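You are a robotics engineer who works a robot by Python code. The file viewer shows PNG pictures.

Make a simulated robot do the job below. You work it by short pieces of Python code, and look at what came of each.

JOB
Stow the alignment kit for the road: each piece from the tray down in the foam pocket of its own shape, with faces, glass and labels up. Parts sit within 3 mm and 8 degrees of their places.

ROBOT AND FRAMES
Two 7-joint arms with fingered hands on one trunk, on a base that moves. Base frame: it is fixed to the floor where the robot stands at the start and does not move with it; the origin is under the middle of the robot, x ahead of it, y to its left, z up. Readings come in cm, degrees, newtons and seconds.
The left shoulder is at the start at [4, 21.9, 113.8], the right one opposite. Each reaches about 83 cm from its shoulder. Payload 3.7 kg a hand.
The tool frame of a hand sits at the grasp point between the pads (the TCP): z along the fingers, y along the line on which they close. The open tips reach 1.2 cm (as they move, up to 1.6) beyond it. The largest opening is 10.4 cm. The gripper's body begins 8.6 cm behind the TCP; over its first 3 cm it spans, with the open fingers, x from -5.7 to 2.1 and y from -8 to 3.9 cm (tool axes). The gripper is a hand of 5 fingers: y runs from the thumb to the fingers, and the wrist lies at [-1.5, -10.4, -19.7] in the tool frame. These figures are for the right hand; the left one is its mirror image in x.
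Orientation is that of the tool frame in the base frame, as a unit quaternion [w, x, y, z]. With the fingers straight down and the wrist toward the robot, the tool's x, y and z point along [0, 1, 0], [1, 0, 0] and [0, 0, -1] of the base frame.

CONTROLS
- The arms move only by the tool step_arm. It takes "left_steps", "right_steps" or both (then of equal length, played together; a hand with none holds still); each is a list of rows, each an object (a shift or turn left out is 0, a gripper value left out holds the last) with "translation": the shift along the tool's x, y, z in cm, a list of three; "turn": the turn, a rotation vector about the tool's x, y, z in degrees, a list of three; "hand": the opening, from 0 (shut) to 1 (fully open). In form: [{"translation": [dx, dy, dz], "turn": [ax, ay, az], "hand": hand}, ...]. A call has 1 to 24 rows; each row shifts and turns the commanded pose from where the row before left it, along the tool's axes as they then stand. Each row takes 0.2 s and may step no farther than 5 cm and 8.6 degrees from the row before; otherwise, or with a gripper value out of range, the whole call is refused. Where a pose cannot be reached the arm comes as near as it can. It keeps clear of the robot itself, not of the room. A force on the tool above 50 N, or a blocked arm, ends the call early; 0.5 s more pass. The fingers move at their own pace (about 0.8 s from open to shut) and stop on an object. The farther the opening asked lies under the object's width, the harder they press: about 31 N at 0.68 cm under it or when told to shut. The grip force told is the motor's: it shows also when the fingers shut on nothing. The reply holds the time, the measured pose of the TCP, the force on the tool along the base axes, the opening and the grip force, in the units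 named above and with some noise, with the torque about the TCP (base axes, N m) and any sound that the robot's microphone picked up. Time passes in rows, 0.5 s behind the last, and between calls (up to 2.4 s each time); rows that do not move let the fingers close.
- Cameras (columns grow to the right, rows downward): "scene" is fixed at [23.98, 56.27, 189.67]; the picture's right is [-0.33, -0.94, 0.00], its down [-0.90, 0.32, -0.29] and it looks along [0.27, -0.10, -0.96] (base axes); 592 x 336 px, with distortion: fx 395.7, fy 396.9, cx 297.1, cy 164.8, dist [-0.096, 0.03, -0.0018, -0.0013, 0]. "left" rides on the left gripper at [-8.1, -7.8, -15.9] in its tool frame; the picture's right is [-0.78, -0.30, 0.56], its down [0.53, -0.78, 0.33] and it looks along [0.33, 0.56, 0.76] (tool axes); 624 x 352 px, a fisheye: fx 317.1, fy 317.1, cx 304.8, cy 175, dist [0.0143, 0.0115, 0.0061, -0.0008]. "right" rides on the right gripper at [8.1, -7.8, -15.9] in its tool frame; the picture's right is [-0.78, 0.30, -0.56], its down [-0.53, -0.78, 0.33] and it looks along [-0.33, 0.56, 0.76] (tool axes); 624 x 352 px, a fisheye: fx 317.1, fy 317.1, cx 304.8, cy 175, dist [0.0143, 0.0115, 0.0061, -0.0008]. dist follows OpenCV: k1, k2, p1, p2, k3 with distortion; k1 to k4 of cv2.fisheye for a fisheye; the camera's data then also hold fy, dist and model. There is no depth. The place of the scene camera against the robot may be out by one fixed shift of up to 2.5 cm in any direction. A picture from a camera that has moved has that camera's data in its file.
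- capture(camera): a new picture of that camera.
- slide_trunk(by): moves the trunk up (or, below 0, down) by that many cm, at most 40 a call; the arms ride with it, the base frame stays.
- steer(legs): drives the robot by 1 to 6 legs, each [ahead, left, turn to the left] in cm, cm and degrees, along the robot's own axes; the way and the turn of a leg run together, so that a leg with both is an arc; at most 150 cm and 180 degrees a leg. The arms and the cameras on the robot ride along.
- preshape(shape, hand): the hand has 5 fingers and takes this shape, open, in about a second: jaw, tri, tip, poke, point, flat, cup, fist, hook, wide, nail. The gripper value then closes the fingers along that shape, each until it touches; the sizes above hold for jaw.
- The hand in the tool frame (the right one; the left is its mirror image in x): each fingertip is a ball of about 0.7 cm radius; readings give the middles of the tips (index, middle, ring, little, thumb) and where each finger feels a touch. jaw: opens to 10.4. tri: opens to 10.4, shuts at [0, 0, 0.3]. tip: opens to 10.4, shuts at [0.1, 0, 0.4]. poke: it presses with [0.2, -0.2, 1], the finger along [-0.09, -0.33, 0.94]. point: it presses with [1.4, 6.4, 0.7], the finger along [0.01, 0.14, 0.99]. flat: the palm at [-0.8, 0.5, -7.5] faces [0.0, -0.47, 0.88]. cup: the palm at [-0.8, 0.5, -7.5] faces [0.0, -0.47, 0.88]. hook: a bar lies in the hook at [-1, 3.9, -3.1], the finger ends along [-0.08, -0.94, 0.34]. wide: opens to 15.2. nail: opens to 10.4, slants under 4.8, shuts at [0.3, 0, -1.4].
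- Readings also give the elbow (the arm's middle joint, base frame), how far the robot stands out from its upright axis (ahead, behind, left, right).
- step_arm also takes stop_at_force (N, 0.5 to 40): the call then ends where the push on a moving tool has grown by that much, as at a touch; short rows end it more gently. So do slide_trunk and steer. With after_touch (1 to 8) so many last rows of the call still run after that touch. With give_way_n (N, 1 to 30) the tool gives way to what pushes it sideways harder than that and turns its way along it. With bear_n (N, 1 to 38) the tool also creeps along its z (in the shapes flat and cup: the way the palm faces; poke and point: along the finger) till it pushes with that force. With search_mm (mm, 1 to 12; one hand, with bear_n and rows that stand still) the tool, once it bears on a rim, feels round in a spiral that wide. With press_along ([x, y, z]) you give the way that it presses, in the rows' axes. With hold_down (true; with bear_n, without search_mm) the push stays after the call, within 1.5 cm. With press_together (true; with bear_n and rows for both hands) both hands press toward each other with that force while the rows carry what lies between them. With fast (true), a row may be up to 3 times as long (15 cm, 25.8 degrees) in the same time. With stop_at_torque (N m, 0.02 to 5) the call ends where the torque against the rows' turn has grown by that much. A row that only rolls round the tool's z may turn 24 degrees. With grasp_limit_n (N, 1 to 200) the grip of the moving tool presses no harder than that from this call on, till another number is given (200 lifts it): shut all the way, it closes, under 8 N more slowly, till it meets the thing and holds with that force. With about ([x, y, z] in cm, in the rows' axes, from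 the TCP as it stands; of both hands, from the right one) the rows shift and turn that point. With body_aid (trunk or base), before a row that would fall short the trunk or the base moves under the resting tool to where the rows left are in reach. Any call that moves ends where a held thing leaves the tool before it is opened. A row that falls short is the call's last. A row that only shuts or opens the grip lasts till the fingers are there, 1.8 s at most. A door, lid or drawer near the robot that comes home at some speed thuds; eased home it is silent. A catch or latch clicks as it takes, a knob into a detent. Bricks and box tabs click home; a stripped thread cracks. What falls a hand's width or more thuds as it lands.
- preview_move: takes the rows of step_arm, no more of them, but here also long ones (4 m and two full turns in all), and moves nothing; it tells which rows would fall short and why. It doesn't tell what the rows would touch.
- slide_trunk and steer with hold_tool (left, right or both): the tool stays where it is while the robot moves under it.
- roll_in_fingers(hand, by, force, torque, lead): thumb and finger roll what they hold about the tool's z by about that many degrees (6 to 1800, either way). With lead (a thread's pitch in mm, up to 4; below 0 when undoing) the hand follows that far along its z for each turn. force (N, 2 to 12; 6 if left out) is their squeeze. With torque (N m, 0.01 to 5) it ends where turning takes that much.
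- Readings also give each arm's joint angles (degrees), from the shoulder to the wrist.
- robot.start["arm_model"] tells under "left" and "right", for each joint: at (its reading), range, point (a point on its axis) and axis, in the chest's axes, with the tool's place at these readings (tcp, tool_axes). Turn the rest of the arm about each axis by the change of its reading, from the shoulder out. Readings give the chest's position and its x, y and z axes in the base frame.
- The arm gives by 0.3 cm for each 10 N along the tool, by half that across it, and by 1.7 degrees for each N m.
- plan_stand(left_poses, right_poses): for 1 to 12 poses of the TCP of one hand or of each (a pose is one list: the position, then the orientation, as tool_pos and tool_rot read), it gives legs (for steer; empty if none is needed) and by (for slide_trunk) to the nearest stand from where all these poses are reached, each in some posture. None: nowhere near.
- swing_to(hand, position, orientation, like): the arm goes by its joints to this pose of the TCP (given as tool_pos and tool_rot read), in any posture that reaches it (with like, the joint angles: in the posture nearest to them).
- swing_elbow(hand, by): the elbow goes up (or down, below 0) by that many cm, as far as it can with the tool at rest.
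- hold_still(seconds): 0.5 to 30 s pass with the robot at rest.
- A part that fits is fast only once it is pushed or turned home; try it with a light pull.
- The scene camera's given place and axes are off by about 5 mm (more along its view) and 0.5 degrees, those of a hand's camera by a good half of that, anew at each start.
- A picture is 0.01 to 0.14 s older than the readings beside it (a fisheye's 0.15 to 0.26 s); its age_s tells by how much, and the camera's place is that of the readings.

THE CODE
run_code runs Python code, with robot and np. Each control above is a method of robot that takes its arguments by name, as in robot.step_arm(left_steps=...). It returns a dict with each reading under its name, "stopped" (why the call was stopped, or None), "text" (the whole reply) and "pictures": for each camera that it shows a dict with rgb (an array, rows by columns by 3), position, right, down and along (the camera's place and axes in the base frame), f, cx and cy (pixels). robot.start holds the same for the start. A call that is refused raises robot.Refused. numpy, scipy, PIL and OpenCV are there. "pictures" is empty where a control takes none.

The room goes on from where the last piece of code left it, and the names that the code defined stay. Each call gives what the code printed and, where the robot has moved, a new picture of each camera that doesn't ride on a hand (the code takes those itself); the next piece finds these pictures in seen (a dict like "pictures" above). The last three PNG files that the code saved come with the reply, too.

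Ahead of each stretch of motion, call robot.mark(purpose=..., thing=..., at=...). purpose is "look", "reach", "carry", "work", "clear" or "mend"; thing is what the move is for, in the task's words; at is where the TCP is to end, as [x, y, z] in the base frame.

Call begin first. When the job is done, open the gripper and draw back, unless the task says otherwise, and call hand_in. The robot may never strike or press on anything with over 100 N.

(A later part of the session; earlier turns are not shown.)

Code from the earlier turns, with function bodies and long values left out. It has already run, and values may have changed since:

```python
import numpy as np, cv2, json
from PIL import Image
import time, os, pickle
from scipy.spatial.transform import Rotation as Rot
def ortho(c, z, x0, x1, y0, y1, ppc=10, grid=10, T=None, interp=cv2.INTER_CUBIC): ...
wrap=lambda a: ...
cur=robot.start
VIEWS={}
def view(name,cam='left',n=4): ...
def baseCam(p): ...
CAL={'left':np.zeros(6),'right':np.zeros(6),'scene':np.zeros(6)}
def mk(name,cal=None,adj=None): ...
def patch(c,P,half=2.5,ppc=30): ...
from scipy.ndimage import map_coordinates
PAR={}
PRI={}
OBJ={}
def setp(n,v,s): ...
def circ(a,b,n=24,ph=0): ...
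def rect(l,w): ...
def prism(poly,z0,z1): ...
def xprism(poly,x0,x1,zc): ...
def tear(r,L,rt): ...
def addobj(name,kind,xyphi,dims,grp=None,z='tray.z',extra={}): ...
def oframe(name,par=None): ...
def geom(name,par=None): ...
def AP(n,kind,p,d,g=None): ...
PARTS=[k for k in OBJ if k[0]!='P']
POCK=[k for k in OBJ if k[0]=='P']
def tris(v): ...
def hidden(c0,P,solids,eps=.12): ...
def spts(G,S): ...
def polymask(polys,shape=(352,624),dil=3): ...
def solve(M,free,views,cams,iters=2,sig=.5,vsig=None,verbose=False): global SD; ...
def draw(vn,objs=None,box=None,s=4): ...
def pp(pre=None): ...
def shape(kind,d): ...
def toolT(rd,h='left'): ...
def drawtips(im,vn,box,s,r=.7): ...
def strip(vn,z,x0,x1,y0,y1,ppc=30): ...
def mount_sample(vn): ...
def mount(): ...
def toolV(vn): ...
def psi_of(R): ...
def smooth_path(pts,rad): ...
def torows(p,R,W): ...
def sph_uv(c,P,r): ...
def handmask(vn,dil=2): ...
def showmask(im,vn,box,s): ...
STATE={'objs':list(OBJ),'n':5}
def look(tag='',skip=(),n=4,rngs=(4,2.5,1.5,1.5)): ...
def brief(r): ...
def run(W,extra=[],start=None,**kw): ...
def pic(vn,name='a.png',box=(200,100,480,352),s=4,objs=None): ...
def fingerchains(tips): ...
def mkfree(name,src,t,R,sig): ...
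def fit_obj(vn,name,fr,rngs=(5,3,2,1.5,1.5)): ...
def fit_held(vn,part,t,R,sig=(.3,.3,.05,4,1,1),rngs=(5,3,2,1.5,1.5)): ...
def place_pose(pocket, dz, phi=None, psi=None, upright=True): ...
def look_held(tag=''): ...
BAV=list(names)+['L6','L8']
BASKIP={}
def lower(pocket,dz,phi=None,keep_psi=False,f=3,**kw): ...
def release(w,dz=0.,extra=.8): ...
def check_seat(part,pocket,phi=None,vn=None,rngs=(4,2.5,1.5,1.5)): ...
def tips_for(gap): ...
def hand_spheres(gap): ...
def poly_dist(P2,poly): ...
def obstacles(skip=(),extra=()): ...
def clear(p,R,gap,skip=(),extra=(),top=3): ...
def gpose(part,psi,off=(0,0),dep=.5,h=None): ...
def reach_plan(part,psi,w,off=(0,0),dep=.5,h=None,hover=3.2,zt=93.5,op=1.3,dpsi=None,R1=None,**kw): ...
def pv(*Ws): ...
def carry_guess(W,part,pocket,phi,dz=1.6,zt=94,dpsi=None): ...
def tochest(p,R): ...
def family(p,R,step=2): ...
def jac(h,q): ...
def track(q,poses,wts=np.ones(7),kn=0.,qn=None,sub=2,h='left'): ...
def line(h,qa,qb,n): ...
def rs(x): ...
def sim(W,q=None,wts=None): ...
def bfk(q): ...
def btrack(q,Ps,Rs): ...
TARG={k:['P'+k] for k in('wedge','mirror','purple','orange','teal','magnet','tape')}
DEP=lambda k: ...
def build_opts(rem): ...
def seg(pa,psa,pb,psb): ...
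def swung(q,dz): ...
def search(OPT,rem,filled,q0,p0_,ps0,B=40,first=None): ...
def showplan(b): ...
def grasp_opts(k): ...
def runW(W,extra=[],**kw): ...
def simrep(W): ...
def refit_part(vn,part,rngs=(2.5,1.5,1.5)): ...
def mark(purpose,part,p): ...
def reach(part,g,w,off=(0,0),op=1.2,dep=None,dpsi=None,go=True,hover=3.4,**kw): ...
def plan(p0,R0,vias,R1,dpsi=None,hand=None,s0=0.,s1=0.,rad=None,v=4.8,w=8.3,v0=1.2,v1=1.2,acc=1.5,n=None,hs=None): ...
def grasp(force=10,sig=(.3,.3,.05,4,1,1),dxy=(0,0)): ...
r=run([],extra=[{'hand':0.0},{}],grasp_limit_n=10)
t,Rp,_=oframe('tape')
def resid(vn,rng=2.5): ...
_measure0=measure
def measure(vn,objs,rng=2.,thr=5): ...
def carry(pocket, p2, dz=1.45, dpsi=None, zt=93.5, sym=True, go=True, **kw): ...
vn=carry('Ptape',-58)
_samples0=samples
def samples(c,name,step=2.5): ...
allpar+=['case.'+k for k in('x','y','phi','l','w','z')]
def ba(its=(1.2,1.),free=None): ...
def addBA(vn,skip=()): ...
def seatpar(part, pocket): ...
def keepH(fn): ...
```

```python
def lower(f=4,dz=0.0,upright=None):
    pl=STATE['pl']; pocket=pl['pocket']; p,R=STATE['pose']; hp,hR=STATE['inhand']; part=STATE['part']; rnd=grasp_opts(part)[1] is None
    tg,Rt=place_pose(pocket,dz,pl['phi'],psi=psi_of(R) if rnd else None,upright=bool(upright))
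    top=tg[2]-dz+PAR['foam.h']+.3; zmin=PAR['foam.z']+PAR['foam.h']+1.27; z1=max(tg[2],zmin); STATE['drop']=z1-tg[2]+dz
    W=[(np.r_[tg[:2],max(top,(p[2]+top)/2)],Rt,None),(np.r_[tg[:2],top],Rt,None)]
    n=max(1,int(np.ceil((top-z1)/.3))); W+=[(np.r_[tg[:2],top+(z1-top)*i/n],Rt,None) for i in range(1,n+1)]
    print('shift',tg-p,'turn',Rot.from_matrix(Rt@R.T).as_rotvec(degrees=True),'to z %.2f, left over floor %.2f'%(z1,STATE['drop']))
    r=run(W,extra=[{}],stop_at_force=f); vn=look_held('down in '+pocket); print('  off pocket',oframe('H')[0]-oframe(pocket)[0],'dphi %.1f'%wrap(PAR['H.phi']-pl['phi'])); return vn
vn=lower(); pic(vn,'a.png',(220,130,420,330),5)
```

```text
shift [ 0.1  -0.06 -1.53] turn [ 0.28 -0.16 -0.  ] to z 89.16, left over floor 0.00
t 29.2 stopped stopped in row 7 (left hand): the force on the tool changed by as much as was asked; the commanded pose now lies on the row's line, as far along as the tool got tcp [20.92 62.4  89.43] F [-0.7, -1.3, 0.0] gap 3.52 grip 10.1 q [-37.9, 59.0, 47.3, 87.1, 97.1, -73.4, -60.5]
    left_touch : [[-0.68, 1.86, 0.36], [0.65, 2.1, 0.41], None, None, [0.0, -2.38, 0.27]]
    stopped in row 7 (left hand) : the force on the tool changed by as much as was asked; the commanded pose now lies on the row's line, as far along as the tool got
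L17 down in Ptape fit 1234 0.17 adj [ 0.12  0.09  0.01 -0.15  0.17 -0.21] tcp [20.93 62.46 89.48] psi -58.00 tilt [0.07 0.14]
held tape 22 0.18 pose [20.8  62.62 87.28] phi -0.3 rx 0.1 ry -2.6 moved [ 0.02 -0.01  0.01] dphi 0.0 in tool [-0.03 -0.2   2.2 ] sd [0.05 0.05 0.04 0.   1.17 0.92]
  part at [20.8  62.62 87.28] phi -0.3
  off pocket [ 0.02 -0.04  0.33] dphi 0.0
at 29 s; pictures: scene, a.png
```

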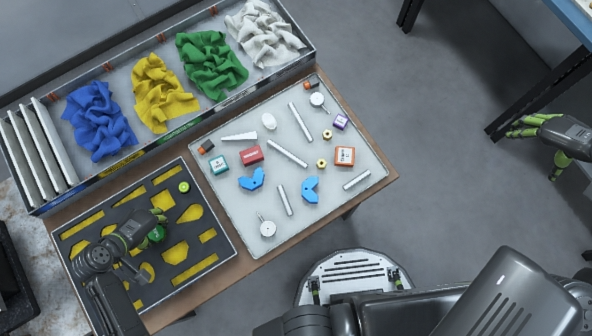

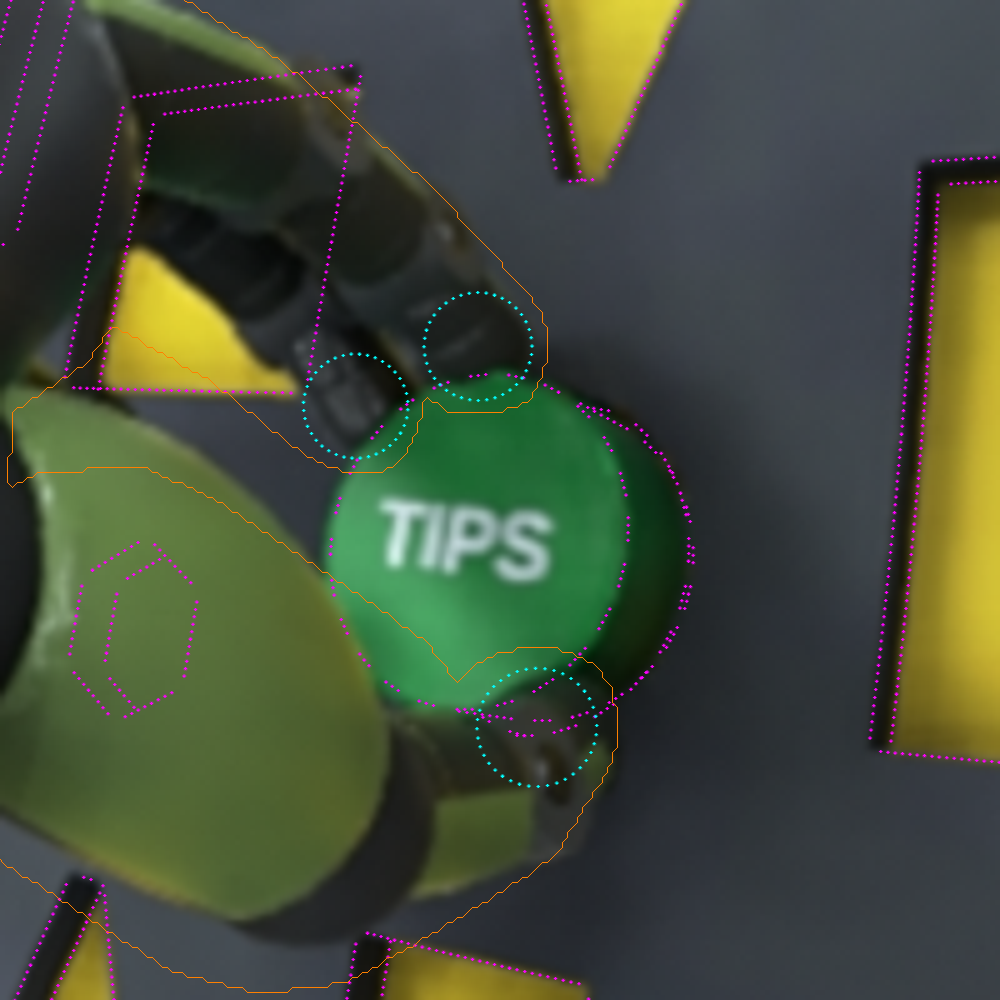

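```python
def letgo(op=1.3,dz=0.):
    part=STATE['part']; pl=STATE['pl']; p,R=STATE['pose']; h=(STATE['g']['w']+op)/10.25; STATE['hand']=h
    mark('clear',part,p+[0,0,3])
    r=run([(p+[0,0,dz],R,None)] if dz else [],extra=[{'hand':h},{}]); print('tips',r['left_fingertips'])
    vn=check_seat(part,pl['pocket'],pl['phi']); STATE['seat']=STATE.get('seat',{}); STATE['seat'][part]=pl['pocket']; return vn
vn=letgo(dz=-.12); pic(vn,'a.png',(220,130,420,330),5)
```

```text
t 30.8 stopped None tcp [20.95 62.36 89.19] F [0.4, -0.5, 0.2] gap 5.64 grip 0.2 q [-37.9, 58.9, 47.1, 87.1, 97.1, -73.3, -60.7]
    left_mean force : [0.03, -0.07, -0.1]
    right_mean force : [-0.42, -0.03, 0.0]
tips [[-0.92, 3.55, 0.41], [0.92, 3.61, 0.39], [2.54, -0.73, -5.67], [3.76, -0.76, -6.31], [-0.08, -3.6, 0.31]]
L18 seated tape fit 1204 0.18 adj [-0.03  0.1   0.09 -0.09  0.2  -0.09] tcp [20.9  62.45 89.35] psi -58.02 tilt [0.1  0.15]
SEAT tape 42 0.19 offset [-0.09 -0.02  0.11] dphi 0.0 rx -1.1 ry -2.3 sd [0.09 0.05 0.11 0.   1.32 1.  ]
at 31 s; pictures: scene, a.png
```

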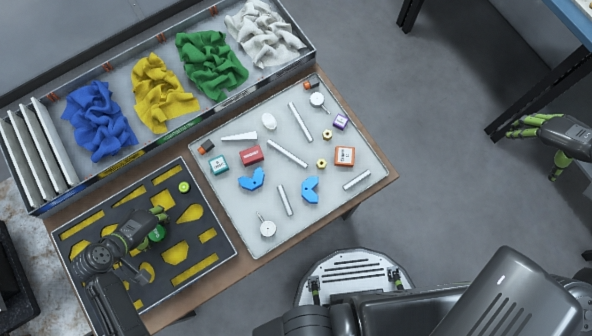

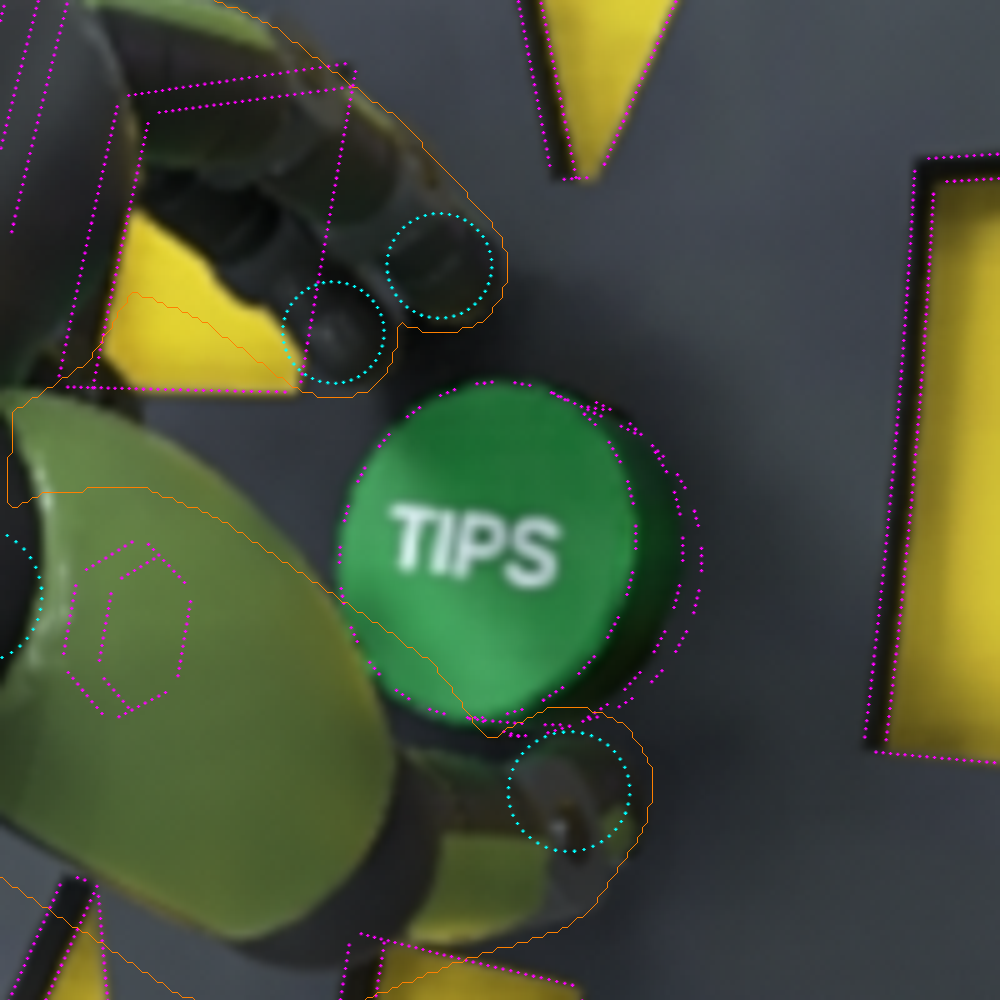

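```python
seatpar('tape','Ptape'); addBA('L18',skip=('Ptape',))
def state():
    rem=[k for k in PARTS if k in STATE['objs']]; filled=[k for k in POCK if k not in STATE['objs']]; return rem,filled
rem,filled=state(); OPT=build_opts(rem); t=time.time(); PL=[]
HE={OPT_k:c for OPT_k,c in dict(dialB=16,dialA=23,brA=30,plugA=27,wedge=17,orange=23,mirror=20,rodSB=21,nutA=22,purple=26,nutB=24,rodLA=27,plugB=15,teal=17,rodLB=29,brB=45,magnet=20,rodSA=46).items()}
for first in(['dialB','dialA','rodLB'],['dialB','brB','magnet'],['dialB']):
    try:
        b=search(OPT,rem,filled,cur['left_joint angles'],STATE['pose'][0],psi_of(STATE['pose'][1]),B=8,first=first); PL.append(b); showplan(b)
    except Exception as e: print(first,e)
print(time.time()-t)
```

```text
cost 549.8089736837761
dialB   g-105 psi  -103 -> Pdial2     -15 sw   0 marg  22  23 cost  16 clr 9 9 [-44  84  16 124 104 -46 -61] [-32  50  35 119  49 -66  15]
dialA   g  90 psi   -80 -> Pdial1       0 sw   0 marg  30  27 cost  23 clr 9 9 [ 53  14 -33  55  57 -70 -39] [ 22 104 -69  77 137 -14 -24]
rodLB   g -90 psi   -67 -> Plong1       0 sw -10 marg  19   6 cost  45 clr 9 9 [  97   56 -128  104   74  -21   17] [ 103   87 -141   45  145  -32  -40]
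brB     g -90 psi   -92 -> Pbr2       -90 sw -10 marg  26  26 cost  37 clr 9 9 [ 71  75 -93  97 116 -46 -61] [  73  105 -102   88  138  -63 -103]
rodSA   g  90 psi  -179 -> Pshort1      0 sw   0 marg  28  30 cost  33 clr 0.59 9 [ 74  22 -93  81 114 -82 -98] [ 73  86 -95  93  56 -40  53]
orange  g   0 psi   -38 -> Porange    -90 sw   0 marg  27  23 cost  21 clr 9 0.55 [ 71  35 -95 115  32 -72  79] [  76   81 -100   58  141  -72 -102]
nutB    g 270 psi   -92 -> Phex1        0 sw   0 marg  26  31 cost  20 clr 9 9 [  78   52 -102  107   85  -36  -13] [  82  102 -107   95   68  -31   34]
plugA   g -90 psi    -7 -> Pplug2       0 sw   0 marg  27  12 cost  25 clr 9 9 [  80   12 -100   49   54  -58   73] [  79  110 -114  136   26  -49   79]
magnet  g -90 psi   -10 -> Pmagnet     -0 sw   0 marg  12  30 cost  18 clr 9 9 [  79   66 -103  113   38  -60   82] [  91  114 -114   71  118  -34  -32]
wedge   g -90 psi   -26 -> Pwedge      -0 sw   0 marg  31  45 cost  18 clr 9 9 [ 76  63 -98  95  51 -43  52] [  77   92 -102   81   79  -30   25]
teal    g   0 psi    -6 -> Pteal        0 sw   0 marg  40  19 cost  15 clr 0.76 0.43 [  75   77 -100  108   40  -51   74] [  91  126 -114   80  116  -34  -35]
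nutA    g  90 psi     7 -> Phex2       -0 sw   0 marg  15  14 cost  29 clr 9 9 [ 77  24 -99  96  41 -90 111] [  70  125 -110   97  111  -17  -17]
purple  g -90 psi   -60 -> Ppurple    -90 sw   0 marg  18  16 cost  28 clr 9 9 [ 68  31 -83  88  54 -51  29] [  61   91  -93   51  148  -81 -119]
mirror  g -90 psi   -91 -> Pmirror    -90 sw   0 marg  20  16 cost  21 clr 9 9 [ 71  44 -84  61 115 -55 -62] [  65  104 -102   71  148  -73 -120]
rodSB   g -90 psi  -101 -> Pshort2     -0 sw   0 marg  19  10 cost  26 clr 0.76 9 [ 61  76 -87 116 100 -42 -48] [  70  132 -114   99  132  -16  -42]
rodLA   g -90 psi   -95 -> Plong2       0 sw   0 marg  11  12 cost  35 clr 9 0.19 [ 52  32 -48  68  81 -69 -50] [  51  125 -105  135    5  -28   98]
brA     g 180 psi    56 -> Pbr1        -0 sw -10 marg  -2  -2 cost 116 clr 9 0.54 [  88   27 -116  115   73 -103  174] [ 102   98 -129   52  130  -35  -38]
plugB   g -90 psi    11 -> Pplug1      90 sw   0 marg  25  24 cost  24 clr 9 0.19 [  89   64 -115   93   46  -55   88] [  95   98 -118   90   54  -82  118]
cost 540.5901201349865
dialB   g-105 psi  -103 -> Pdial2     -15 sw   0 marg  22  23 cost  16 clr 9 9 [-44  84  16 124 104 -46 -61] [-32  50  35 119  49 -66  15]
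brB     g   0 psi    -2 -> Pbr2        -0 sw   0 marg  16  15 cost  16 clr 0.37 9 [  3  44 -12 127  17 -89  54] [-46  33  55 125  49 -68  12]
magnet  g -90 psi   -10 -> Pmagnet     -0 sw   0 marg  18  26 cost  18 clr 9 9 [ 19  46 -22 113  25 -81  46] [  4 110 -78  71  40  27  84]
orange  g   0 psi   -38 -> Porange    -90 sw   0 marg  14  20 cost  26 clr 9 0.55 [ 37  28 -56 115  19 -86  50] [ 37  79 -48  58 126 -78 -97]
rodLB   g -90 psi   -67 -> Plong1       0 sw   0 marg  34  23 cost  19 clr 9 9 [ 39  56 -52 104  65 -53  -3] [ 31  88 -61  45 132 -35 -35]
rodSA   g  90 psi  -179 -> Pshort1      0 sw   0 marg  11  11 cost  47 clr 9 9 [  56   19  -65   81   93 -100  -94] [ 36  85 -55  93  55 -43  51]
plugB   g -90 psi    11 -> Pplug2       0 sw   0 marg  38  13 cost  10 clr 0.66 9 [ 43  62 -52  93  35 -70  69] [ 30 109 -75 136  16 -43 102]
wedge   g -90 psi   -26 -> Pwedge      -0 sw   0 marg  13  50 cost  15 clr 9 9 [ 42  58 -50  95  46 -57  36] [ 29  92 -57  81  80 -28  26]
teal    g   0 psi    -6 -> Pteal        0 sw   0 marg  40  23 cost  15 clr 9 0.43 [ 34  74 -51 108  39 -59  64] [ 12 114 -95  80  59  31  62]
nutA    g  90 psi     7 -> Phex1        0 sw   0 marg  15  15 cost  27 clr 9 9 [ 69  25 -88  96  34 -95 105] [ 64 102 -94  95  68 -27  37]
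purple  g -90 psi   -60 -> Ppurple    -90 sw   0 marg  35  16 cost  26 clr 9 9 [ 71  31 -87  88  55 -49  31] [  65   91  -98   51  148  -81 -119]
mirror  g -90 psi   -91 -> Pmirror    -90 sw   0 marg  20  19 cost  21 clr 9 9 [ 74  44 -89  61 118 -53 -63] [  70  105 -105   71  145  -74 -118]
nutB    g 270 psi   -92 -> Phex2       -0 sw   0 marg  22  18 cost  24 clr 9 9 [ 69  53 -90 107  82 -42 -14] [  73  125 -111   97  108  -18  -15]
dialA   g  90 psi   -80 -> Pdial1       0 sw   0 marg  18  37 cost  29 clr 9 9 [ 71  26 -80  55  94 -49 -33] [ 62 102 -96  77 110 -22  -7]
plugA   g -90 psi    -7 -> Pplug1      90 sw   0 marg  27  17 cost  35 clr 9 0.19 [ 71  12 -79  49  38 -64  66] [ 54  97 -83  90  59 -77 121]
rodLA   g -90 psi   -95 -> Plong2       0 sw   0 marg  30  12 cost  41 clr 9 0.19 [ 66  38 -76  68 101 -56 -51] [  70  128 -114  135   23  -31   73]
rodSB   g -90 psi  -101 -> Pshort2     -0 sw -10 marg   6   7 cost  46 clr 0.76 9 [  78   75 -106  116  104  -37  -49] [  89  138 -114   99  103  -30  -24]
brA     g 180 psi    56 -> Pbr1        -0 sw   0 marg  -2  -2 cost 109 clr 9 0.54 [  88   27 -116  115   72 -104  174] [ 102   98 -129   52  130  -35  -38]
cost 540.5901201349865
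dialB   g-105 psi  -103 -> Pdial2     -15 sw   0 marg  22  23 cost  16 clr 9 9 [-44  84  16 124 104 -46 -61] [-32  50  35 119  49 -66  15]
brB     g   0 psi    -2 -> Pbr2        -0 sw   0 marg  16  15 cost  16 clr 0.37 9 [  3  44 -12 127  17 -89  54] [-46  33  55 125  49 -68  12]
magnet  g -90 psi   -10 -> Pmagnet     -0 sw   0 marg  18  26 cost  18 clr 9 9 [ 19  46 -22 113  25 -81  46] [  4 110 -78  71  40  27  84]
orange  g   0 psi   -38 -> Porange    -90 sw   0 marg  14  20 cost  26 clr 9 0.55 [ 37  28 -56 115  19 -86  50] [ 37  79 -48  58 126 -78 -97]
rodLB   g -90 psi   -67 -> Plong1       0 sw   0 marg  34  23 cost  19 clr 9 9 [ 39  56 -52 104  65 -53  -3] [ 31  88 -61  45 132 -35 -35]
rodSA   g  90 psi  -179 -> Pshort1      0 sw   0 marg  11  11 cost  47 clr 9 9 [  56   19  -65   81   93 -100  -94] [ 36  85 -55  93  55 -43  51]
plugB   g -90 psi    11 -> Pplug2       0 sw   0 marg  38  13 cost  10 clr 0.66 9 [ 43  62 -52  93  35 -70  69] [ 30 109 -75 136  16 -43 102]
wedge   g -90 psi   -26 -> Pwedge      -0 sw   0 marg  13  50 cost  15 clr 9 9 [ 42  58 -50  95  46 -57  36] [ 29  92 -57  81  80 -28  26]
teal    g   0 psi    -6 -> Pteal        0 sw   0 marg  40  23 cost  15 clr 9 0.43 [ 34  74 -51 108  39 -59  64] [ 12 114 -95  80  59  31  62]
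nutA    g  90 psi     7 -> Phex1        0 sw   0 marg  15  15 cost  27 clr 9 9 [ 69  25 -88  96  34 -95 105] [ 64 102 -94  95  68 -27  37]
purple  g -90 psi   -60 -> Ppurple    -90 sw   0 marg  35  16 cost  26 clr 9 9 [ 71  31 -87  88  55 -49  31] [  65   91  -98   51  148  -81 -119]
mirror  g -90 psi   -91 -> Pmirror    -90 sw   0 marg  20  19 cost  21 clr 9 9 [ 74  44 -89  61 118 -53 -63] [  70  105 -105   71  145  -74 -118]
nutB    g 270 psi   -92 -> Phex2       -0 sw   0 marg  22  18 cost  24 clr 9 9 [ 69  53 -90 107  82 -42 -14] [  73  125 -111   97  108  -18  -15]
dialA   g  90 psi   -80 -> Pdial1       0 sw   0 marg  18  37 cost  29 clr 9 9 [ 71  26 -80  55  94 -49 -33] [ 62 102 -96  77 110 -22  -7]
plugA   g -90 psi    -7 -> Pplug1      90 sw   0 marg  27  17 cost  35 clr 9 0.19 [ 71  12 -79  49  38 -64  66] [ 54  97 -83  90  59 -77 121]
rodLA   g -90 psi   -95 -> Plong2       0 sw   0 marg  30  12 cost  41 clr 9 0.19 [ 66  38 -76  68 101 -56 -51] [  70  128 -114  135   23  -31   73]
rodSB   g -90 psi  -101 -> Pshort2     -0 sw -10 marg   6   7 cost  46 clr 0.76 9 [  78   75 -106  116  104  -37  -49] [  89  138 -114   99  103  -30  -24]
brA     g 180 psi    56 -> Pbr1        -0 sw   0 marg  -2  -2 cost 109 clr 9 0.54 [  88   27 -116  115   72 -104  174] [ 102   98 -129   52  130  -35  -38]
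93.14237904548645
at 31 s; pictures: none, as the robot has not moved
```

```python
TARG['brA']=['Pbr2']; TARG['brB']=['Pbr1']; OPT=build_opts(rem); t=time.time(); PL=[]
for first in(['dialB','dialA','brA'],['dialB','rodLB','dialA'],['dialB','brB','magnet']):
    try:
        b=search(OPT,rem,filled,cur['left_joint angles'],STATE['pose'][0],psi_of(STATE['pose'][1]),B=10,first=first); PL.append(b); showplan(b)
    except Exception as e: print(first,e)
print(time.time()-t)
```

```text
cost 455.3289652738436
dialB   g-105 psi  -103 -> Pdial2     -15 sw   0 marg  22  23 cost  16 clr 9 9 [-44  84  16 124 104 -46 -61] [-32  50  35 119  49 -66  15]
dialA   g  90 psi   -80 -> Pdial1       0 sw   0 marg  30  27 cost  23 clr 9 9 [ 53  14 -33  55  57 -70 -39] [ 22 104 -69  77 137 -14 -24]
brA     g   0 psi  -124 -> Pbr2        -0 sw   0 marg  28  20 cost  30 clr 9 9 [ 46  56 -61 108  97 -67 -59] [  66  121 -106  125   35  -28   67]
rodLB   g -90 psi   -67 -> Plong1       0 sw   0 marg  20  23 cost  20 clr 9 9 [ 60  61 -79 104  70 -42   4] [ 55  88 -87  45 136 -34 -37]
nutB    g 330 psi   -32 -> Phex1      -60 sw   0 marg  21  18 cost  24 clr 9 9 [ 57  46 -81 121  28 -76  73] [ 60  91 -89  63 146 -55 -86]
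rodSA   g  90 psi  -179 -> Pshort1      0 sw   0 marg  22  25 cost  36 clr 0.59 9 [ 69  22 -86  81 108 -87 -96] [ 63  86 -85  93  56 -41  53]
plugA   g -90 psi    -7 -> Pplug2       0 sw   0 marg  27  12 cost  23 clr 9 9 [ 72  12 -81  49  40 -64  66] [ 57 108 -96 136  22 -46  90]
teal    g   0 psi    -6 -> Pteal        0 sw   0 marg  12  21 cost  16 clr 0.76 9 [ 60  77 -82 108  40 -54  71] [  82  124 -114   80  127  -29  -41]
brB     g 180 psi  -182 -> Pbr1        -0 sw   0 marg  16  16 cost  44 clr 9 0.54 [  82   50 -105   76  118  -94 -133] [  78   96 -113   52  141  -33  -43]
magnet  g -90 psi   -10 -> Pmagnet     -0 sw   0 marg  32  30 cost  21 clr 9 9 [ 73  66 -95 113  37 -62  79] [  84  113 -112   71  125  -31  -35]
wedge   g -90 psi   -26 -> Pwedge      -0 sw   0 marg  32  51 cost  18 clr 9 9 [ 69  63 -88  95  51 -45  49] [ 68  92 -93  81  79 -30  25]
orange  g   0 psi   -38 -> Porange      0 sw   0 marg  25  22 cost  25 clr 9 0.32 [ 68  35 -92 115  31 -73  77] [ 67  98 -94 103  54 -36  55]
nutA    g  90 psi     7 -> Phex2      -60 sw   0 marg  16  16 cost  24 clr 9 9 [ 70  25 -89  96  35 -94 106] [  83  111 -115   66  148  -65 -103]
purple  g -90 psi   -60 -> Ppurple    -90 sw   0 marg  20  16 cost  28 clr 9 9 [ 69  31 -85  88  55 -50  30] [  63   91  -96   51  148  -81 -119]
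mirror  g -90 psi   -91 -> Pmirror    -90 sw   0 marg  20  17 cost  21 clr 9 9 [ 72  44 -87  61 117 -54 -62] [  67  104 -103   71  147  -73 -119]
rodSB   g -90 psi  -101 -> Pshort2     -0 sw   0 marg  21  10 cost  26 clr 9 9 [ 63  76 -89 116 100 -41 -48] [  71  133 -114   99  129  -17  -40]
rodLA   g -90 psi   -95 -> Plong2       0 sw   0 marg  11  12 cost  36 clr 9 0.19 [ 56  35 -56  68  88 -65 -50] [  56  125 -108  135   10  -28   91]
plugB   g -90 psi    11 -> Pplug1      90 sw   0 marg  13  32 cost  23 clr 9 0.19 [ 55  65 -69  93  39 -66  75] [ 47  97 -77  90  60 -76 122]
cost 456.4690419370743
dialB   g-105 psi  -103 -> Pdial2     -15 sw   0 marg  22  23 cost  16 clr 9 9 [-44  84  16 124 104 -46 -61] [-32  50  35 119  49 -66  15]
rodLB   g -90 psi   -67 -> Plong2       0 sw   0 marg  29  11 cost  18 clr 9 9 [ 24  43 -26 104  57 -68 -12] [-47  21  57 135  47 -72   8]
dialA   g  90 psi   -80 -> Pdial1       0 sw   0 marg  11  27 cost  30 clr 9 9 [ 54  15 -34  55  58 -69 -39] [ 22 104 -69  77 137 -14 -24]
rodSA   g  90 psi  -179 -> Pshort1      0 sw   0 marg  15  15 cost  43 clr 0.59 9 [ 59  20 -71  81  97 -96 -94] [ 44  86 -64  93  56 -42  51]
orange  g   0 psi   -38 -> Porange    -90 sw   0 marg  26  26 cost  21 clr 9 0.55 [ 49  33 -69 115  25 -81  61] [ 50  80 -67  58 132 -75 -99]
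brA     g   0 psi  -124 -> Pbr2        -0 sw   0 marg  33  20 cost  25 clr 9 0.36 [ 52  58 -69 108 100 -63 -59] [  69  122 -108  125   36  -29   64]
nutB    g 270 psi   -92 -> Phex1        0 sw   0 marg  16  31 cost  22 clr 9 9 [ 62  52 -80 107  79 -47 -15] [ 57 102 -88  95  68 -26  39]
teal    g   0 psi    -6 -> Pteal        0 sw   0 marg  40  21 cost  15 clr 0.76 9 [ 59  77 -81 108  40 -54  71] [  82  124 -114   80  128  -29  -41]
brB     g 180 psi  -182 -> Pbr1        -0 sw   0 marg  16  16 cost  44 clr 9 9 [  82   50 -105   76  118  -94 -133] [  78   96 -113   52  141  -33  -43]
rodLA   g -90 psi   -95 -> Plong1       0 sw   0 marg  32  23 cost  28 clr 9 9 [ 76  39 -94  68 115 -48 -54] [  72   88 -106   45  138  -34  -37]
plugA   g -90 psi    -7 -> Pplug2       0 sw   0 marg  26  12 cost  28 clr 9 9 [ 78  12 -96  49  51 -59  72] [  74  110 -110  136   25  -49   82]
magnet  g -90 psi   -10 -> Pmagnet     -0 sw   0 marg  12  30 cost  18 clr 9 9 [ 76  66 -99 113  37 -61  81] [  87  113 -113   71  122  -33  -34]
wedge   g -90 psi   -26 -> Pwedge      -0 sw   0 marg  31  50 cost  18 clr 9 9 [ 72  63 -92  95  51 -44  50] [ 72  92 -97  81  79 -30  25]
nutA    g  90 psi     7 -> Phex2      -60 sw   0 marg  18  18 cost  25 clr 9 9 [ 73  24 -93  96  38 -92 108] [  86  112 -116   66  145  -66 -102]
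mirror  g -90 psi   -91 -> Pmirror    -90 sw   0 marg  22  22 cost  23 clr 9 9 [ 77  44 -95  61 123 -51 -64] [  77  105 -109   71  142  -75 -117]
purple  g -90 psi   -60 -> Ppurple    -90 sw   0 marg  25  17 cost  27 clr 9 9 [ 74  31 -92  88  57 -46  33] [  70   91 -102   51  147  -81 -119]
plugB   g 180 psi   -79 -> Pplug1      -0 sw   0 marg  21  29 cost  22 clr 9 0.45 [ 75  63 -95  58 132 -56 -76] [  75  114 -108   88  104  -22   -8]
rodSB   g -90 psi  -101 -> Pshort2     -0 sw   0 marg  27   8 cost  33 clr 9 9 [  73   75 -100  116  102  -39  -49] [  81  136 -114   99  111  -24  -28]
cost 547.4509930598125
dialB   g-105 psi  -103 -> Pdial2     -15 sw   0 marg  22  23 cost  16 clr 9 9 [-44  84  16 124 104 -46 -61] [-32  50  35 119  49 -66  15]
brB     g -90 psi   -92 -> Pbr1        90 sw   0 marg   0   7 cost 101 clr 9 9 [-66 115  30  97 146 -31 -80] [ 12  50  36  64  -4 -92  66]
magnet  g -90 psi   -10 -> Pmagnet     -0 sw   0 marg  11  18 cost  39 clr 9 9 [ 14  30  -6 113  16 -88  29] [-32  52  66  71  68 -68 -30]
rodLB   g -90 psi   -67 -> Plong2       0 sw   0 marg  30  11 cost  25 clr 9 9 [ 23  41 -23 104  56 -71 -14] [-47  20  58 135  47 -72   7]
plugB   g -90 psi    11 -> Pplug2       0 sw   0 marg  13  12 cost  14 clr 0.66 9 [ 23  42 -12  93  19 -81  46] [-40  39  38 136  34 -74  33]
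wedge   g -90 psi   -26 -> Pwedge      -0 sw   0 marg  12  38 cost  15 clr 9 9 [ 26  44 -22  95  37 -69  21] [ -9  96 -24  81  84 -24  27]
rodSA   g -90 psi     1 -> Pshort1      0 sw -10 marg  15  13 cost  40 clr 0.33 9 [  93    8 -123  117   53  -89  145] [ 108   85 -134   93   57  -38   56]
nutB    g  30 psi    28 -> Phex1        0 sw   0 marg  15  14 cost  19 clr 9 9 [  96   18 -125  108   64  -89  151] [ 115  107 -130   95   65  -40   27]
teal    g   0 psi    -6 -> Pteal        0 sw   0 marg  14  14 cost  15 clr 9 0.43 [ 102   73 -133  108   40  -46   83] [ 116  133 -112   80   90  -52  -29]
mirror  g -90 psi   -91 -> Pmirror    -90 sw   0 marg  14  21 cost  24 clr 9 9 [  88   42 -119   61  145  -45  -73] [ 110  110 -124   71  125  -83 -108]
orange  g   0 psi   -38 -> Porange      0 sw   0 marg  17  22 cost  26 clr 9 0.32 [  89   31 -117  115   36  -62   94] [ 100  100 -122  103   54  -40   49]
nutA    g  90 psi     7 -> Phex2       -0 sw   0 marg  28  14 cost  24 clr 9 9 [  90   20 -116   96   52  -80  120] [  96  131 -114   97   89  -35  -10]
rodLA   g -90 psi   -95 -> Plong1       0 sw   0 marg  14  23 cost  27 clr 9 9 [  80   38 -103   68  122  -44  -57] [  82   88 -116   45  140  -33  -38]
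purple  g -90 psi   -60 -> Ppurple    -90 sw   0 marg  26  17 cost  29 clr 9 9 [  84   30 -107   88   60  -38   41] [  87   91 -119   51  147  -81 -119]
brA     g   0 psi  -124 -> Pbr2        -0 sw   0 marg  23  14 cost  27 clr 9 0.36 [  86   58 -112  108  117  -45  -66] [ 105  132 -122  125   50  -46   34]
dialA   g  75 psi   -95 -> Pdial1     -15 sw   0 marg  14  23 cost  26 clr 9 9 [  82   20 -106   42  134  -50  -65] [ 104  104 -124   69  117  -37  -37]
plugA   g -90 psi    -7 -> Pplug1      90 sw   0 marg  27  23 cost  35 clr 9 0.19 [  85   10 -113   49   63  -53   76] [  98   99 -120   90   54  -83  117]
rodSB   g -90 psi  -101 -> Pshort2     -0 sw   0 marg  19   6 cost  47 clr 9 9 [  78   75 -107  116  104  -37  -49] [  89  138 -114   99  102  -31  -24]
108.04693984985352
at 31 s; pictures: none, as the robot has not moved
```

```python
vn=reach('dialB',-105,4.06)
if vn: pic(vn,'a.png',(180,60,560,352),4)
```

```text
rows 11 psi -102.6 clear [('rodSB', 1.51), ('rim', 2.22), ('brA', 7.57)]
sim: min margin 17 (joint 4) end [-43.  84.  16. 124. 104. -46. -61.]
preview 12 every row is in reach
t 33.5 stopped None tcp [ 7.05 37.74 90.54] F [-0.1, 0.6, -0.1] gap 5.33 grip 0.0 q [-33.6, 73.9, 18.9, 127.1, 98.9, -61.7, -54.1]
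L19 over dialB fit 303 0.34 adj [ 0.01 -0.06  0.11  0.05  0.14  0.  ] tcp [ 6.91 37.64 90.63] psi -102.39 tilt [-0.1   0.37]
refit dialB 47 0.27 [-0.03  0.02 -0.27]
tips [[-0.89, 3.37, 0.36], [0.95, 3.37, 0.35], [2.49, -0.72, -5.53], [3.56, -0.92, -6.22], [-0.03, -3.53, 0.32]]
at 34 s; pictures: scene, a.png
```

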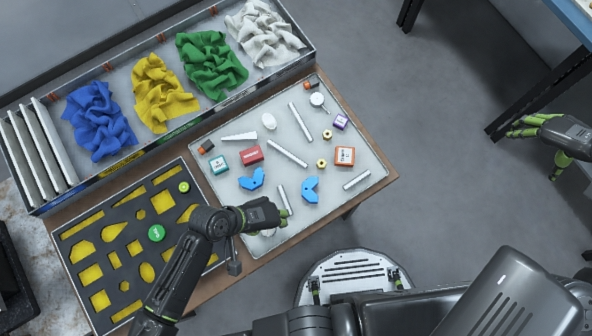

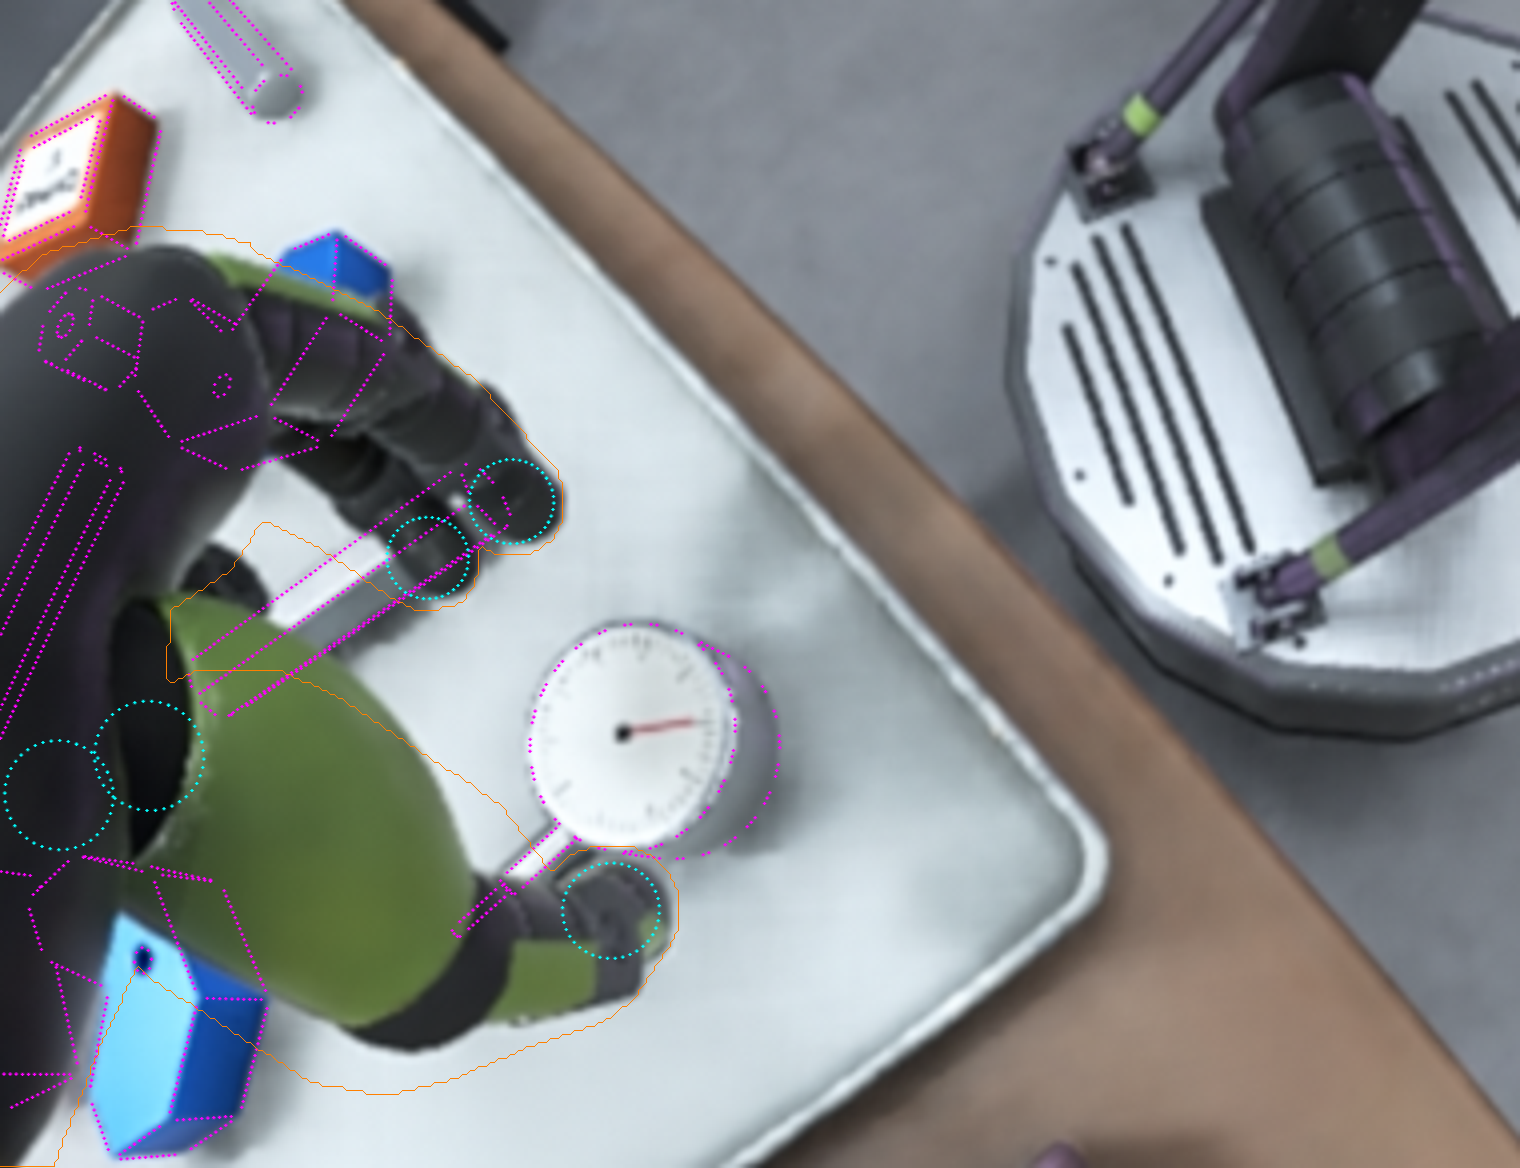

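```python
def needle(vn,name):
    c=mk(vn); t,R,d=oframe(name); a=np.radians(np.arange(0,360,1.)); rr=np.linspace(.45,1.35,19)
    def samp(ce):
        Q=np.stack([np.cos(a)[:,None]*rr+ce[0],np.sin(a)[:,None]*rr+ce[1],np.full((360,19),d['h'])],-1); uv=c.proj(Q@R.T+t)
        return np.stack([map_coordinates(c.img[...,k],[uv[...,1],uv[...,0]],order=1) for k in range(3)],-1)
    g=np.linspace(-.35,.35,15); X,Y=np.meshgrid(g,g); uv=c.proj(np.stack([X,Y,np.full_like(X,d['h'])],-1)@R.T+t); I=map_coordinates(c.img[...,0],[uv[...,1],uv[...,0]],order=1); w=np.maximum((I.max()+I.min())/2-I,0); ce=np.array([(w*X).sum(),(w*Y).sum()])/max(w.sum(),1e-6)
    I=samp(ce); s=(I[...,0]-I[...,1]).mean(1); s-=np.median(s); i=s.argmax(); k=np.arange(-10,11); w=np.maximum(s[(i+k)%360]-s[i]*.4,0)
    return round(float(wrap(i+(w*k).sum()/w.sum())),1),round(float(s[i]),1),ce
for v in('L1','L5','L6','L12','L19'): print(v,needle(v,'dialB'),PAR['dialB.phi'])
_sh1=shape
def shape(kind,d):
    if kind=='tray':
        l,w=d['l']/2,d['w']/2; return [(prism(np.array([[l,w-1.2],[l-1.2,w],[-l+1.2,w],[-l,w-1.2],[-l,-w+1.2],[-l+1.2,-w],[l-1.2,-w],[l,-w+1.2]]),0,.01),0,0)]
    return _sh1(kind,d)
_sm1=samples
def samples(c,name,step=2.5):
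    if name in('trayrim','case'):
        v=geom(name)[0][0]; n=len(v)//2; return np.array([(0,n+i,n+(i+1)%n,t) for i in range(n) if np.linalg.norm(v[i]-v[(i+1)%n])>5 for t in np.linspace(.02,.98,70)])
    return _sm1(c,name,step)
setp('trayrim.z',86.1,.2); addobj('trayrim','tray',(20.3,23.45,0),dict(l=37.4,w=43.1),z='trayrim.z'); allpar+=['trayrim.'+k for k in('x','y','phi','l','w','z')]
BAV.append('L19')
for v in BAV: VIEWS[v]['objs'].append('trayrim')
STATE['objs'].append('trayrim')
Image.fromarray(np.hstack([ortho(mk(v),86.1,0,6,41,47,50,1) for v in('S0','L1','L16','L19')])).save('b.png')
fr=['trayrim.'+k for k in('x','y','phi','l','w','z')]
for rng in(2.5,1.5): print(solve(sum([measure(v,['trayrim'],rng) for v in BAV],[]),fr,[],[],sig=.6)); pp(['trayrim'])
pic('L19','a.png',(180,60,560,352),3)
```

```text
L1 (147.0, 7.7, array([ 0.03, -0.05])) 2.0949432481929855
L5 (146.1, 36.8, array([ 0.04, -0.03])) 2.0949432481929855
L6 (146.5, 54.6, array([ 0.04, -0.03])) 2.0949432481929855
L12 (147.1, 4.5, array([-0.03, -0.02])) 2.0949432481929855
L19 (146.7, 35.4, array([ 0.04, -0.09])) 2.0949432481929855
(2303, 0.2066998875899333)
trayrim z=86.26 x=20.38 y=23.47 phi=0.07 l=37.03 w=42.91
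(2397, 0.184752895216085)
trayrim z=86.29 x=20.37 y=23.45 phi=0.07 l=36.99 w=42.93
at 34 s; pictures: b.png, a.png
```

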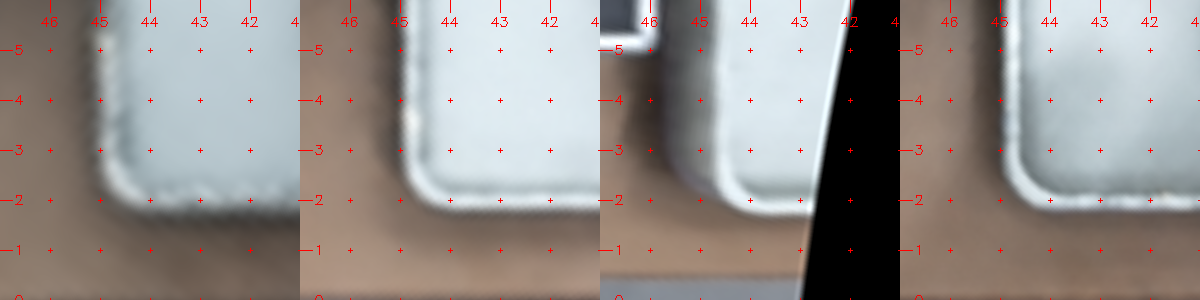

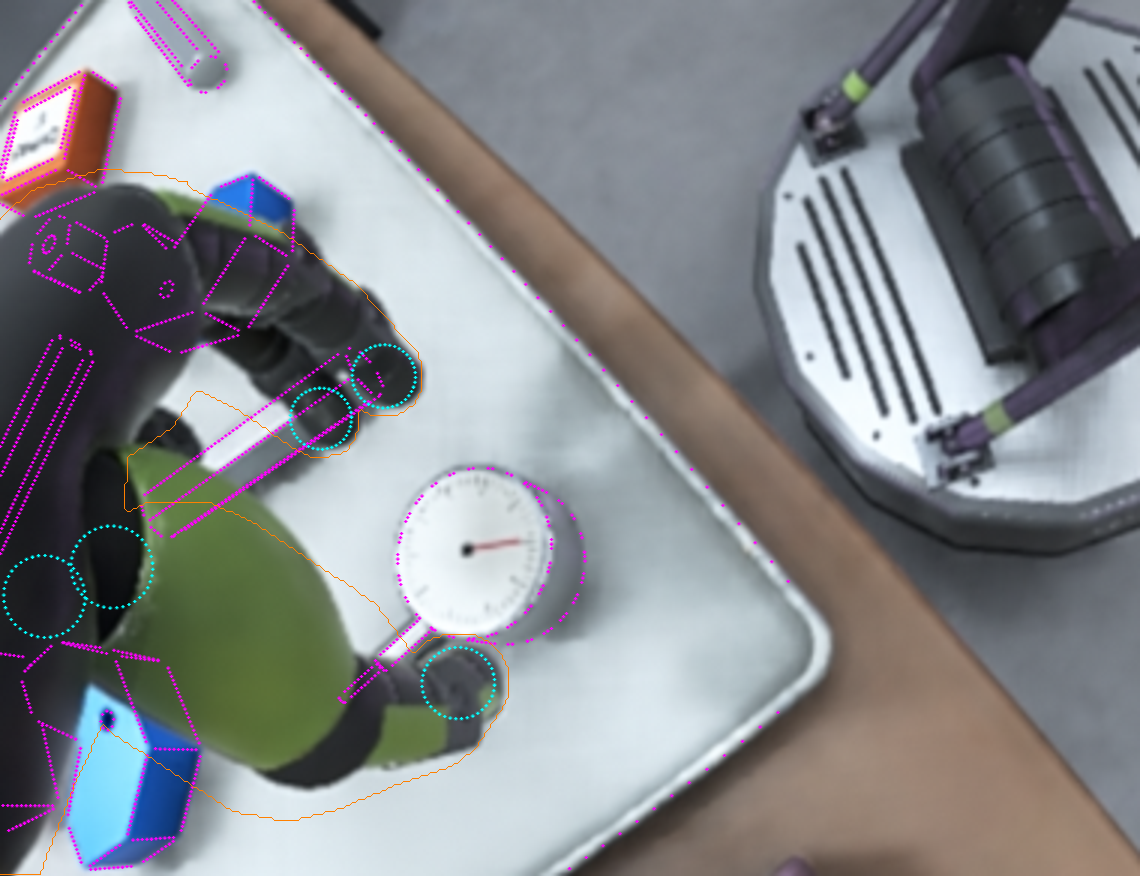

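```python
NEEDLE={'dialB':146.4}
_ob0=obstacles
def obstacles(skip=(),extra=()):
    O=[o for o in _ob0(tuple(skip)+('case','trayrim'),extra) if o[0]!='rim']; bx=lambda x0,x1,y0,y1:np.array([[x0,y0],[x1,y0],[x1,y1],[x0,y1]],float)
    return O+[('rim',bx(38.5,38.9,2,45),86.3),('rim',bx(1.85,2.22,2,45),86.3),('rim',bx(2,39,1.95,2.35),86.3),('rim',bx(2,39,44.55,44.95),86.3)]
_fh0=fit_held
def fit_held(vn,part,t,R,sig=(.3,.3,.05,4,1,1),rngs=(5,3,2,1.5,1.5)):
    _fh0(vn,part,t,R,sig,rngs)
    if part in NEEDLE:
        a,s,ce=needle(vn,'H'); print('  needle says turn by %.1f (strength %.0f)'%(a-NEEDLE[part],s),ce)
        if s>10 and abs(a-NEEDLE[part])<15:
            PAR['H.phi']+=(a-NEEDLE[part])*(1 if SD['H.phi']>1 else .4); t1,R1,d=oframe('H'); tt,Rt=toolV(vn); STATE['inhand']=((t1-tt)@Rt,Rt.T@R1)
def grasp(force=10,sig=(.3,.3,.05,4,1,1),dxy=(0,0),f=7):
    G=STATE['g']; part=G['part']; p,R=STATE['pose']; gp,Rg=gpose(part,PAR[part+'.phi']+G['g'],G['off'],G['dep']); gp=gp+Rg@[dxy[0],dxy[1],0]
    print('correction',gp-p,'%.1f'%wrap(psi_of(Rg)-psi_of(R)),'to',gp); dz=p[2]-gp[2]
    W=[(np.r_[gp[:2],gp[2]+z],Rg,None) for z in(dz*.78,dz*.45,dz*.17,.12,0)]
    r=run(W,extra=[{'hand':0.0},{}],stop_at_force=f,grasp_limit_n=force); print('tips',r['left_fingertips'])
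    vn=look('gripped '+part,skip=[part]); t,Rp,_=oframe(part); fit_held(vn,part,t,Rp,sig)
    if not r['stopped']: STATE['objs'].remove(part)
    return vn
vn=grasp(); pic(vn,'a.png',(200,120,420,330),5)
```

```text
correction [-0.08  0.2  -3.29] -0.5 to [ 6.83 37.84 87.34]
t 37.0 stopped None tcp [ 6.96 37.9  87.4 ] F [-0.2, 0.4, -0.3] gap 3.38 grip 10.0 q [-31.3, 72.9, 10.8, 124.1, 97.1, -57.8, -58.6]
    left_mean force : [0.03, 0.23, 0.47]
    left_touch : [[-0.73, 1.65, 0.39], [0.54, 1.74, 0.46], None, None, [-0.01, -2.2, 0.29]]
    right_mean force : [0.25, -0.02, -0.08]
tips [[-0.88, 2.16, 0.37], [0.85, 2.35, 0.42], [2.5, -0.71, -6.21], [3.61, -0.76, -6.77], [0.04, -2.8, 0.25]]
L20 gripped dialB fit 545 0.26 adj [ 0.04 -0.13  0.08 -0.01  0.01 -0.03] tcp [ 6.86 37.79 87.36] psi -102.90 tilt [ 0.04 -0.26]
held dialB 29 0.41 pose [ 6.93 38.07 85.43] phi 1.8 rx -0.9 ry -0.5 moved [0.1  0.23 0.01] dphi -0.3 in tool [ 0.   -0.3   1.93] sd [0.04 0.06 0.05 3.7  0.82 0.79]
  needle says turn by 1.0 (strength 36) [ 0.03 -0.1 ]
at 37 s; pictures: scene, a.png
```

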